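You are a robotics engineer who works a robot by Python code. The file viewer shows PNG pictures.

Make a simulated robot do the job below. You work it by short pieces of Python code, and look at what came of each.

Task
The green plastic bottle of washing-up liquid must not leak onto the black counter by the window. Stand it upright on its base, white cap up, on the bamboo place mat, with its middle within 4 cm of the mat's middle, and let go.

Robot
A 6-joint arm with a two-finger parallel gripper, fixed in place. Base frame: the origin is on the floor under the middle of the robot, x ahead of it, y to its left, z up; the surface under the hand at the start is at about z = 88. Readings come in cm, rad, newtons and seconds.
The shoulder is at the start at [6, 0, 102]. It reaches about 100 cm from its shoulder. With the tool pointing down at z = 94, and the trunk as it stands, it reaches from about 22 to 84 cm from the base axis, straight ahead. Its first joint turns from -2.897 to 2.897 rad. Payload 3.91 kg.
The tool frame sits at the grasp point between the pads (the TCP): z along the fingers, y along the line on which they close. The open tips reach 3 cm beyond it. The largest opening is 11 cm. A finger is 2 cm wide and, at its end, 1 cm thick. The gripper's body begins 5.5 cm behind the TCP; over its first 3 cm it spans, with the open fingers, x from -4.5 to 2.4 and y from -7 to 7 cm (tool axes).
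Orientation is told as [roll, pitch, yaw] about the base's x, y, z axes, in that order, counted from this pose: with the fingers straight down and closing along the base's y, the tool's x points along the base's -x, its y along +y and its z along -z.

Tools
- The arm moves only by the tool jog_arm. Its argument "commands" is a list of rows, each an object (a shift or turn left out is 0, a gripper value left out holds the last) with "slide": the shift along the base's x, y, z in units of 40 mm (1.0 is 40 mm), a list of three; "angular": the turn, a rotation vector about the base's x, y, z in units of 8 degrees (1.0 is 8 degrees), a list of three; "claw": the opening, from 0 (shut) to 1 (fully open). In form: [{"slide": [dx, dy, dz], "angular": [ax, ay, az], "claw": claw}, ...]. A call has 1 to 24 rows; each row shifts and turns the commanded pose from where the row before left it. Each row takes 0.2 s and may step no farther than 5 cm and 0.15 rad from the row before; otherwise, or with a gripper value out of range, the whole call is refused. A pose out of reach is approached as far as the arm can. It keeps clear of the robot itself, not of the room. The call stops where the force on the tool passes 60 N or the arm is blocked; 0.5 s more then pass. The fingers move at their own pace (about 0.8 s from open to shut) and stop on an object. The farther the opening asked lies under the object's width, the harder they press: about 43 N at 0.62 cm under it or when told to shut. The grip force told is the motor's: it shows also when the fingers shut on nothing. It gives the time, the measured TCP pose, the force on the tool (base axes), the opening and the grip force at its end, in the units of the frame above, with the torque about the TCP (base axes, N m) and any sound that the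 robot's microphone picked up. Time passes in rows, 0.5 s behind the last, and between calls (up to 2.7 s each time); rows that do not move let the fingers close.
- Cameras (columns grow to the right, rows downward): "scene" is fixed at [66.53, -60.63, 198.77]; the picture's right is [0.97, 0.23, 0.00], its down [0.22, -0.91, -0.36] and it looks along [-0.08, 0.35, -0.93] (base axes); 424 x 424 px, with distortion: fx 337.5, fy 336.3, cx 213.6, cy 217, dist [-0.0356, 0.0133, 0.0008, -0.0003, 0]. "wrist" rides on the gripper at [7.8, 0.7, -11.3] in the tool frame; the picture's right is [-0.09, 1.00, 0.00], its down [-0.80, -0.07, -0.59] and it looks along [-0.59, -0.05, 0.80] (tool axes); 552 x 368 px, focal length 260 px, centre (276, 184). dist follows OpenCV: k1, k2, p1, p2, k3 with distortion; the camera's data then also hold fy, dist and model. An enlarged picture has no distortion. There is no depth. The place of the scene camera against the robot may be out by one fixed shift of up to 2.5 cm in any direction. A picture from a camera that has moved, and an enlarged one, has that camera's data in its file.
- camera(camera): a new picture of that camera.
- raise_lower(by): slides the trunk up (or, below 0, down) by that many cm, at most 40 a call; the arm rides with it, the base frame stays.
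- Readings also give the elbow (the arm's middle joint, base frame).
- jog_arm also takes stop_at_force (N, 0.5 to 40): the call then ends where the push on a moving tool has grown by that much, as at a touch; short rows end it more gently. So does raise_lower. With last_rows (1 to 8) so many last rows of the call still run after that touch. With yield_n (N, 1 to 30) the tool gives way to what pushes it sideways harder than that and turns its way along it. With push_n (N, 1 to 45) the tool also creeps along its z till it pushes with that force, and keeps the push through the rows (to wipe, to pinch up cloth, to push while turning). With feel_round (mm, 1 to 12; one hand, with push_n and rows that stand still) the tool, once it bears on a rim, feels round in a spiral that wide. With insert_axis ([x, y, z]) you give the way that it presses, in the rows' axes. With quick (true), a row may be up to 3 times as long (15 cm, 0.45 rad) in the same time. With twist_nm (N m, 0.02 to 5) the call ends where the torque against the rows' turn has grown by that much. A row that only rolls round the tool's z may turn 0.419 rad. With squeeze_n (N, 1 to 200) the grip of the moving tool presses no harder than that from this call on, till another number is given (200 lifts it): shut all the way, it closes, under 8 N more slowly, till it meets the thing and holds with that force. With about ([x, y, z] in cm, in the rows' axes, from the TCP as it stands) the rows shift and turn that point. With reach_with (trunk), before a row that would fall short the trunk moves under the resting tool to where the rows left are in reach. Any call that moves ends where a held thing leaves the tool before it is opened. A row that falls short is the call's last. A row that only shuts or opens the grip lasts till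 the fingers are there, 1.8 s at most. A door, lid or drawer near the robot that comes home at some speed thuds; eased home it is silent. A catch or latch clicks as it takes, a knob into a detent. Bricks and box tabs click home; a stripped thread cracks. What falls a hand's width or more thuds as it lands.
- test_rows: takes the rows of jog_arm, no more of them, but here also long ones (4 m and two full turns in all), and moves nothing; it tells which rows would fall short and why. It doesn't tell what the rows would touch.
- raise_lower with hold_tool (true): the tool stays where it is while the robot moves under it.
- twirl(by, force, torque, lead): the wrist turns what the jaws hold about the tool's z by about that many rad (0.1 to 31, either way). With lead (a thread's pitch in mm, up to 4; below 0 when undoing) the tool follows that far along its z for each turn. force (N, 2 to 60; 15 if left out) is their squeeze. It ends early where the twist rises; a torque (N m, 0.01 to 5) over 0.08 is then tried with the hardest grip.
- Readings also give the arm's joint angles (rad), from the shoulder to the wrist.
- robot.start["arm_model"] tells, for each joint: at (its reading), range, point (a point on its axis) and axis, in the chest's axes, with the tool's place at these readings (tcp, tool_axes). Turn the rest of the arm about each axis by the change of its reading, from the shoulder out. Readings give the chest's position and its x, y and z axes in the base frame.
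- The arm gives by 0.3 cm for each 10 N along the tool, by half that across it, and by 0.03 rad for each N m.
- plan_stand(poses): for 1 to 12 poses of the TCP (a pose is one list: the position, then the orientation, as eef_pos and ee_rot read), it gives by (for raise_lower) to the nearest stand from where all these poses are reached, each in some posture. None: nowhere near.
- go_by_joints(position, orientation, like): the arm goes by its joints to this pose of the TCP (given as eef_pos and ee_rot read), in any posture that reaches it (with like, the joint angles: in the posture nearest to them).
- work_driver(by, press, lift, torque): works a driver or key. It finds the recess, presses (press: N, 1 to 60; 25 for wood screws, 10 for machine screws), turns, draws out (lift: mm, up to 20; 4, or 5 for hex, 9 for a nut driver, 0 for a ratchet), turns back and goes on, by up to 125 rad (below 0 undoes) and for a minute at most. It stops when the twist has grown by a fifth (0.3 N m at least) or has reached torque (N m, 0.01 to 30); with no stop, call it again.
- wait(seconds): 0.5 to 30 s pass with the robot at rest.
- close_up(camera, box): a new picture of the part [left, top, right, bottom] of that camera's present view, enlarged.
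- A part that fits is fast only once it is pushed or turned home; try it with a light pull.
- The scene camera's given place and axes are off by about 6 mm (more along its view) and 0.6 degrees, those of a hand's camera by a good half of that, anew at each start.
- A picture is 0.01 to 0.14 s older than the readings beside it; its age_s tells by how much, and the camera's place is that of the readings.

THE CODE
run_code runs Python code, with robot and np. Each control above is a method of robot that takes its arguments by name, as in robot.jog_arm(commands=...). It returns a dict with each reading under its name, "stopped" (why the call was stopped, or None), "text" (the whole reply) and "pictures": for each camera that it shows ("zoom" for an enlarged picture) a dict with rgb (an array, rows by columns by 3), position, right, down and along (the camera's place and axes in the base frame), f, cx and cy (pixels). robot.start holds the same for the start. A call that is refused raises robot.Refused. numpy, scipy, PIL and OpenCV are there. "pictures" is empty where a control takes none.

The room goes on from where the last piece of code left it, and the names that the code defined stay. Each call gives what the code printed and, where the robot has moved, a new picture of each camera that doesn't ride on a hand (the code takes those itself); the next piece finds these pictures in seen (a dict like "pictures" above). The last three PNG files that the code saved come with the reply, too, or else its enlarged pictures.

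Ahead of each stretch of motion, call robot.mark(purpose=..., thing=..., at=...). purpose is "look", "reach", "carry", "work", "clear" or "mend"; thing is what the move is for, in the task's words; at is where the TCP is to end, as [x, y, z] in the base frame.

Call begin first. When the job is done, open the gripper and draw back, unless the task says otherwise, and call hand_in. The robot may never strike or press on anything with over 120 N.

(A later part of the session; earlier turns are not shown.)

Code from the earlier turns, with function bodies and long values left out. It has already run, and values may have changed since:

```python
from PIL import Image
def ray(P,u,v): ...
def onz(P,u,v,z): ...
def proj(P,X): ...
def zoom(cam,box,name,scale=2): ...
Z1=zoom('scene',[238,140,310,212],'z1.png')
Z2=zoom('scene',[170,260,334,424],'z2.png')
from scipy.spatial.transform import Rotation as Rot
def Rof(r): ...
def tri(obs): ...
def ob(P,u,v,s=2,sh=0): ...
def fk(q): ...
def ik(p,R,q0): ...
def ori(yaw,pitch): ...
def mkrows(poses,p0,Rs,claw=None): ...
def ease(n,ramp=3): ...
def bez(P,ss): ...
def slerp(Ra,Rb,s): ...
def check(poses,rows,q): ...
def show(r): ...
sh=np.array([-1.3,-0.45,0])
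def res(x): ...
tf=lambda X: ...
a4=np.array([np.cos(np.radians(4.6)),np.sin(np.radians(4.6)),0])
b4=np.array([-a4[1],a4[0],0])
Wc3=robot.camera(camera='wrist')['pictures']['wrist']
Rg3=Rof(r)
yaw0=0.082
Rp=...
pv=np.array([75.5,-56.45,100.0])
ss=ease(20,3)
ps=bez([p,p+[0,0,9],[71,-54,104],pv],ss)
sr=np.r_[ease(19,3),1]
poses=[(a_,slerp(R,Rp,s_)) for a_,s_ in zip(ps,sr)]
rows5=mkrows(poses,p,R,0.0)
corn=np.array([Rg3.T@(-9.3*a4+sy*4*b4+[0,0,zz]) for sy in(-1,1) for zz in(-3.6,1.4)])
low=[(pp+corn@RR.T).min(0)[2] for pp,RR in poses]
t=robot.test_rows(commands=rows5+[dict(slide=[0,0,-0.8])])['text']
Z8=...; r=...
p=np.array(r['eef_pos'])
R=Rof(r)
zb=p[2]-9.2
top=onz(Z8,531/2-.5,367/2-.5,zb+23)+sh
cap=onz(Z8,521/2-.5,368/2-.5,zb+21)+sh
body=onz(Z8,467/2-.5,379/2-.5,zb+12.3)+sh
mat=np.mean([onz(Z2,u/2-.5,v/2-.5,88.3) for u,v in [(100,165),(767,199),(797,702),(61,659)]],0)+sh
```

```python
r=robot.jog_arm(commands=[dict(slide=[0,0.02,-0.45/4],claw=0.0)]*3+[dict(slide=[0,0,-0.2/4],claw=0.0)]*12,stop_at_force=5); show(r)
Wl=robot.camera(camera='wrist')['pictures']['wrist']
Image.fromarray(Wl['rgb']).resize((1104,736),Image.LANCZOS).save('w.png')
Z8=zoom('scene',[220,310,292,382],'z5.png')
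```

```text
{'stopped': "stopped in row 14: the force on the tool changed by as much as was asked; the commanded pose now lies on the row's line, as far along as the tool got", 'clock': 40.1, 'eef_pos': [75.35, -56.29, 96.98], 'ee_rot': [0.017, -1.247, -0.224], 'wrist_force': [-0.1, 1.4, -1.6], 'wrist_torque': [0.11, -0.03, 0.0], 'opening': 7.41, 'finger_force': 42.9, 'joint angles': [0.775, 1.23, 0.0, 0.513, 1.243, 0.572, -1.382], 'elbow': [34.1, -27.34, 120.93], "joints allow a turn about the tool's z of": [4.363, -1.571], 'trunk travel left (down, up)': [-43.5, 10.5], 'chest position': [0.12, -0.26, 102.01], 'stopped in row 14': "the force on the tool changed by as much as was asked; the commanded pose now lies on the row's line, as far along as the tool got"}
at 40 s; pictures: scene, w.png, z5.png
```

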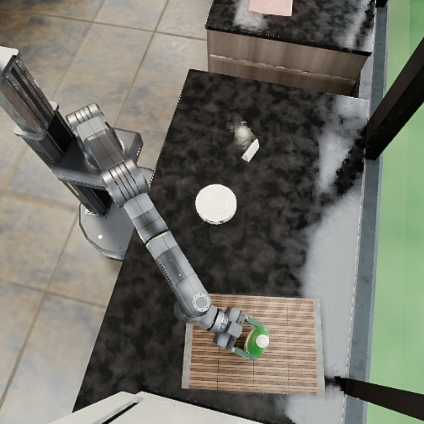

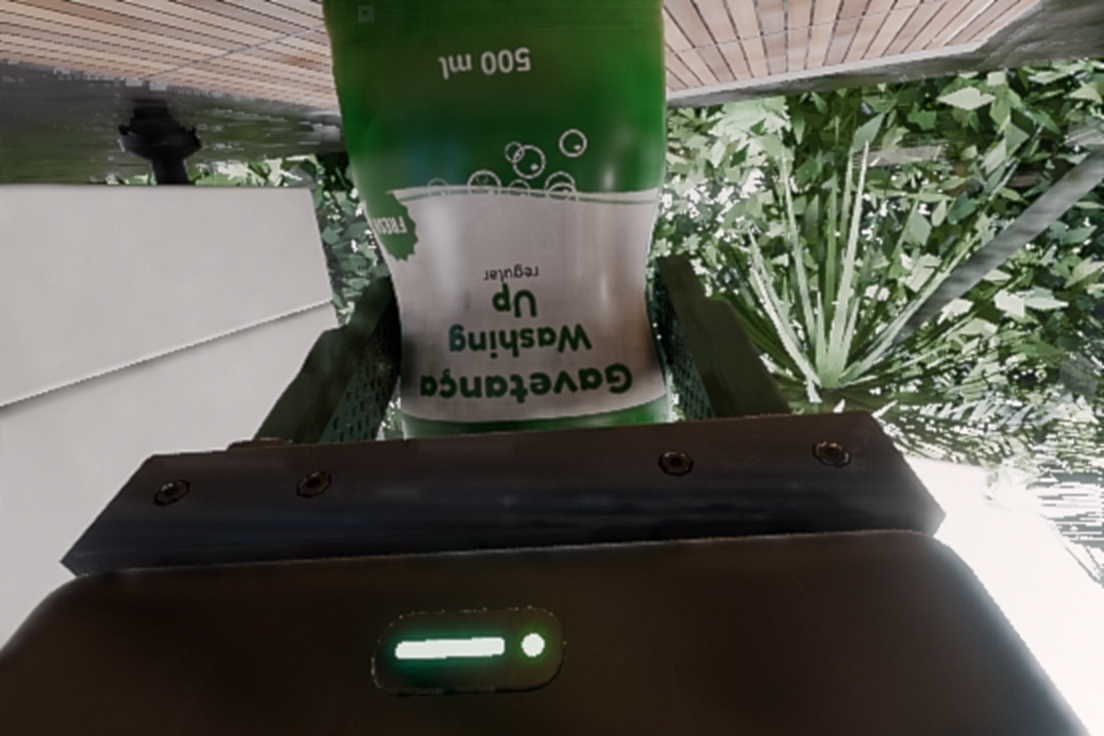

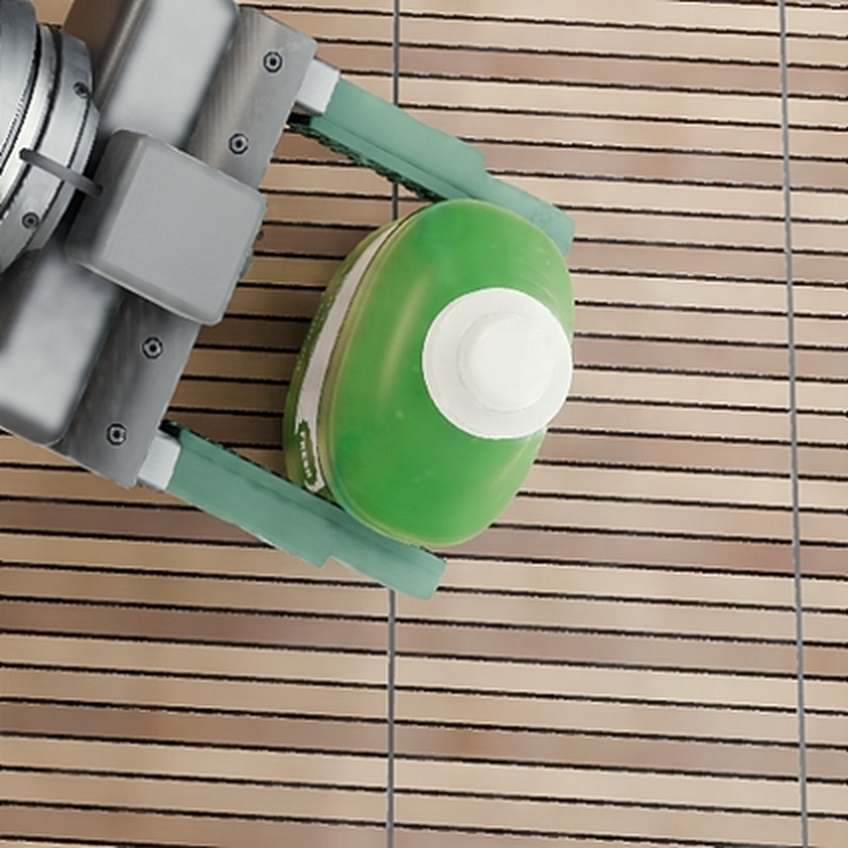

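```python
p=np.array(r['eef_pos']);R=Rof(r)
pe=p-13*R[:,2]+[0,1,5]
robot.mark(purpose='clear',thing='green bottle of washing-up liquid',at=[float(x) for x in pe])
r=robot.jog_arm(commands=[dict(claw=c) for c in (0.69,0.76,1.0)]); show(r)
Wl=robot.camera(camera='wrist')['pictures']['wrist']
Image.fromarray(Wl['rgb']).resize((1104,736),Image.LANCZOS).save('w.png')
Z8=zoom('scene',[220,310,292,382],'z5.png')
```

```text
{'stopped': None, 'clock': 41.2, 'eef_pos': [75.37, -56.21, 96.92], 'ee_rot': [0.016, -1.247, -0.219], 'wrist_force': [-0.7, -0.2, 0.7], 'mean force': [-0.04, 0.32, -0.47], 'wrist_torque': [-0.02, 0.02, -0.01], 'opening': 10.99, 'finger_force': 0.0, 'joint angles': [0.777, 1.23, 0.0, 0.517, 1.25, 0.572, -1.391], 'elbow': [33.66, -27.01, 120.91], "joints allow a turn about the tool's z of": [4.363, -1.571], 'trunk travel left (down, up)': [-43.5, 10.5], 'chest position': [0.11, -0.25, 102.02]}
at 41 s; pictures: scene, w.png, z5.png
```

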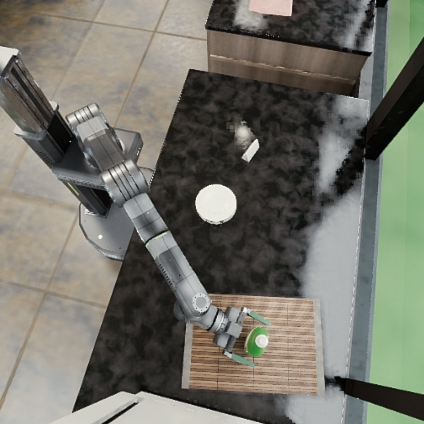

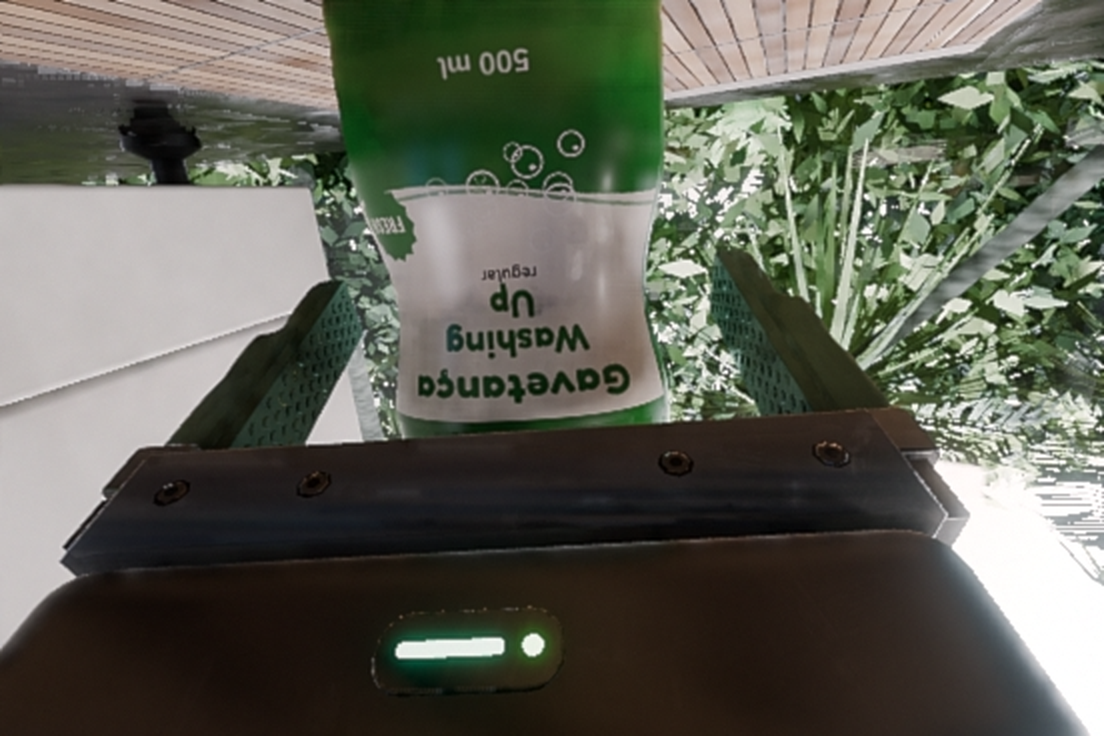

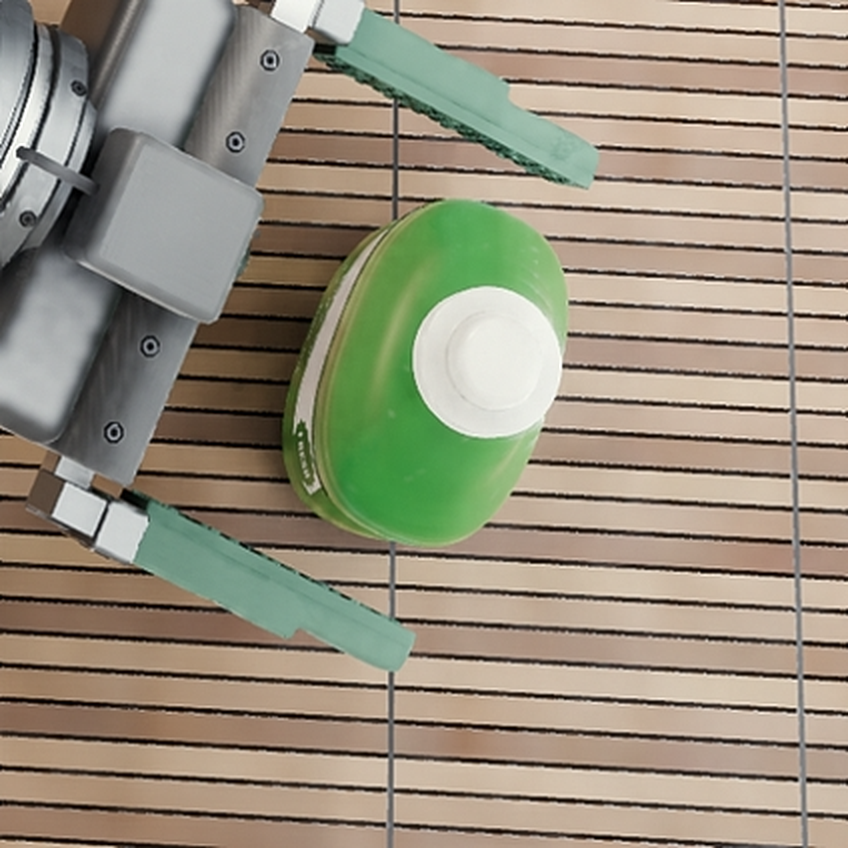

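```python
p=np.array(r['eef_pos']);R=Rof(r)
pe=p-15*R[:,2]+[0,0,6]
ss=ease(9,3); ps=bez([p,p-10*R[:,2],pe],ss)
poses=[(a_,R) for a_ in ps]; rows=mkrows(poses,p,R,1.0); check(poses,rows,r['joint angles'])
t=robot.test_rows(commands=rows)['text'];print(t)
if 'every row is in reach' in t:
    robot.mark(purpose='clear',thing='green bottle of washing-up liquid',at=[float(x) for x in pe])
    r=robot.jog_arm(commands=rows); show(r)
    We=robot.camera(camera='wrist')['pictures']['wrist']
    Image.fromarray(We['rgb']).rotate(180).resize((1104,736),Image.LANCZOS).save('w.png')
    Z7=zoom('scene',[170,260,334,424],'z2.png')
    Z8=zoom('scene',[150,110,350,310],'z5.png')
```

```text
[ 74.67 -56.07  97.17] [ 0.78  1.22  0.    0.54  1.27  0.58 -1.41] 0.0 0.76 0.0
[ 73.28 -55.78  97.72] [ 0.8   1.19  0.    0.6   1.3   0.58 -1.46] 0.0 1.52 0.0
[ 71.25 -55.37  98.66] [ 0.82  1.13  0.    0.68  1.35  0.6  -1.52] 0.0 2.28 0.0
[ 68.68 -54.84 100.18] [ 0.84  1.07  0.    0.77  1.38  0.62 -1.57] 0.0 3.03 0.0
[ 66.29 -54.35 101.98] [ 0.87  1.    0.    0.84  1.4   0.64 -1.6 ] 0.0 3.03 0.0
[ 64.14 -53.91 104.08] [ 0.89  0.94  0.    0.9   1.39  0.66 -1.6 ] 0.0 3.03 0.0
[ 62.71 -53.61 105.82] [ 0.9   0.9   0.    0.94  1.38  0.67 -1.58] 0.0 2.28 0.0
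[ 61.84 -53.44 107.05] [ 0.91  0.87  0.    0.95  1.37  0.68 -1.57] 0.0 1.52 0.0
[ 61.44 -53.36 107.69] [ 0.91  0.86  0.    0.96  1.36  0.69 -1.56] 0.0 0.76 0.0
every row is in reach
{'stopped': None, 'clock': 43.4, 'eef_pos': [61.41, -53.58, 107.94], 'ee_rot': [0.016, -1.247, -0.221], 'wrist_force': [0.0, -0.6, 0.3], 'wrist_torque': [0.04, 0.01, -0.02], 'opening': 10.99, 'finger_force': 0.1, 'joint angles': [0.915, 0.85, 0.0, 0.962, 1.353, 0.686, -1.555], 'elbow': [23.53, -23.2, 134.24], "joints allow a turn about the tool's z of": [4.538, -1.396], 'trunk travel left (down, up)': [-43.5, 10.5], 'chest position': [0.11, -0.14, 101.95]}
at 43 s; pictures: scene, w.png, z2.png, z5.png
```

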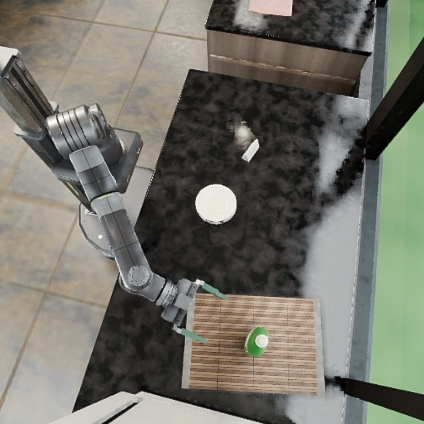

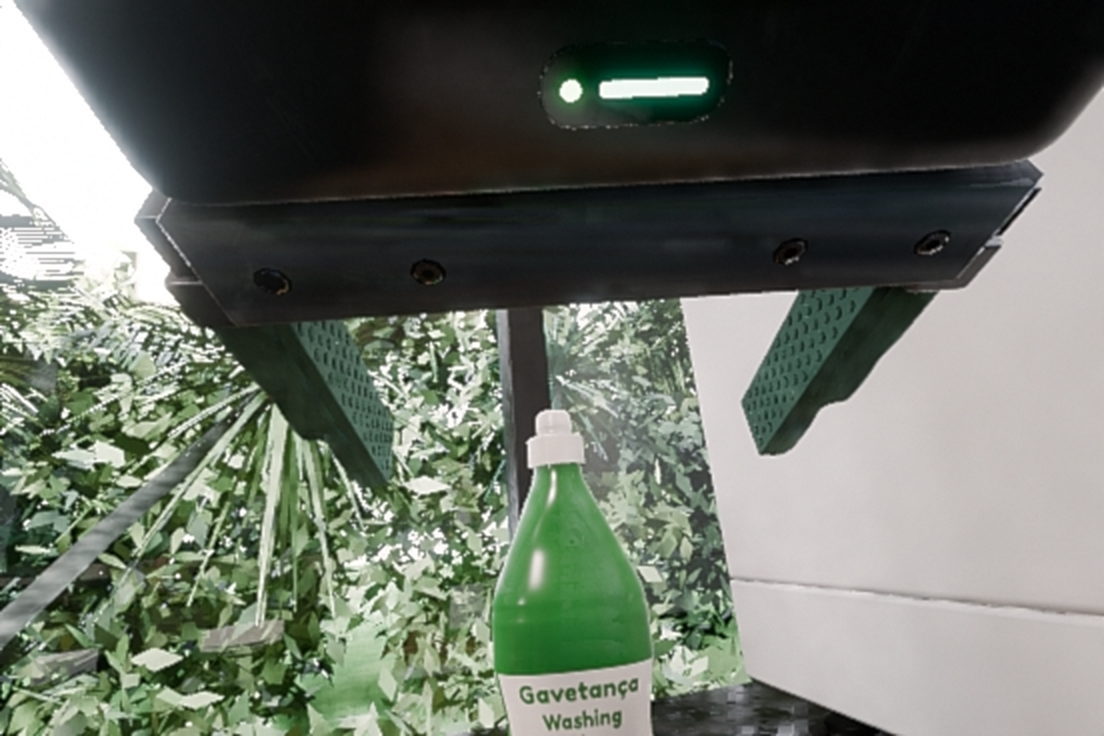

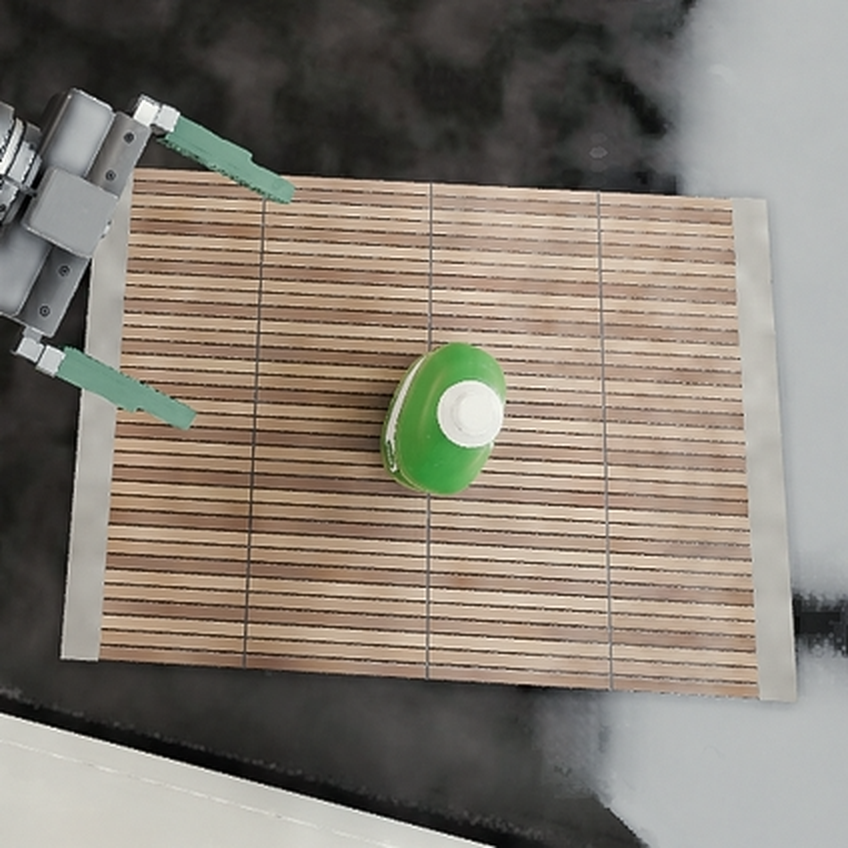

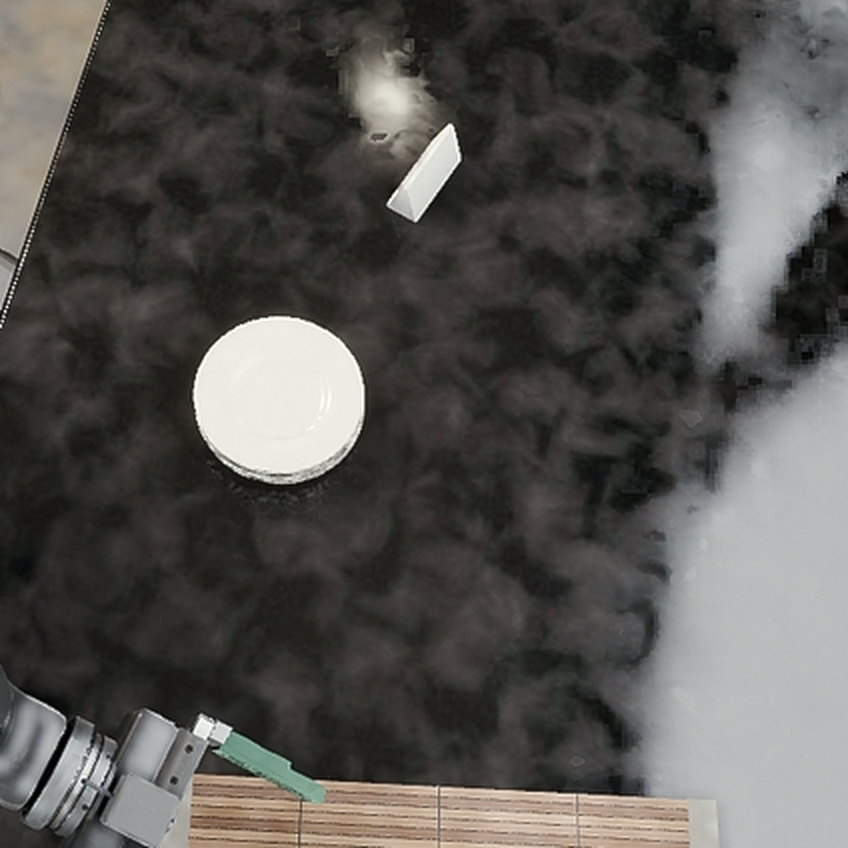

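```python
top=onz(Z7,476/2-.5,412/2-.5,111.1)+sh; body=onz(Z7,450/2-.5,418/2-.5,100.5)+sh
print(top,body,mat,np.linalg.norm((body-mat)[:2]))
print('card',onz(Z8,416/2-.5,222/2-.5,88),onz(Z1,123/2-.5,261/2-.5,88))
```

```text
[ 76.52 -56.77 111.1 ] [ 76.58 -56.88 100.5 ] [ 76.83 -56.69  88.3 ] 0.3090511782137115
card [63.91  6.11 88.  ] [63.95  6.01 88.  ]
at 43 s; pictures: none, as the robot has not moved
```

Request:
hand_in()

```text
Handed in.
```

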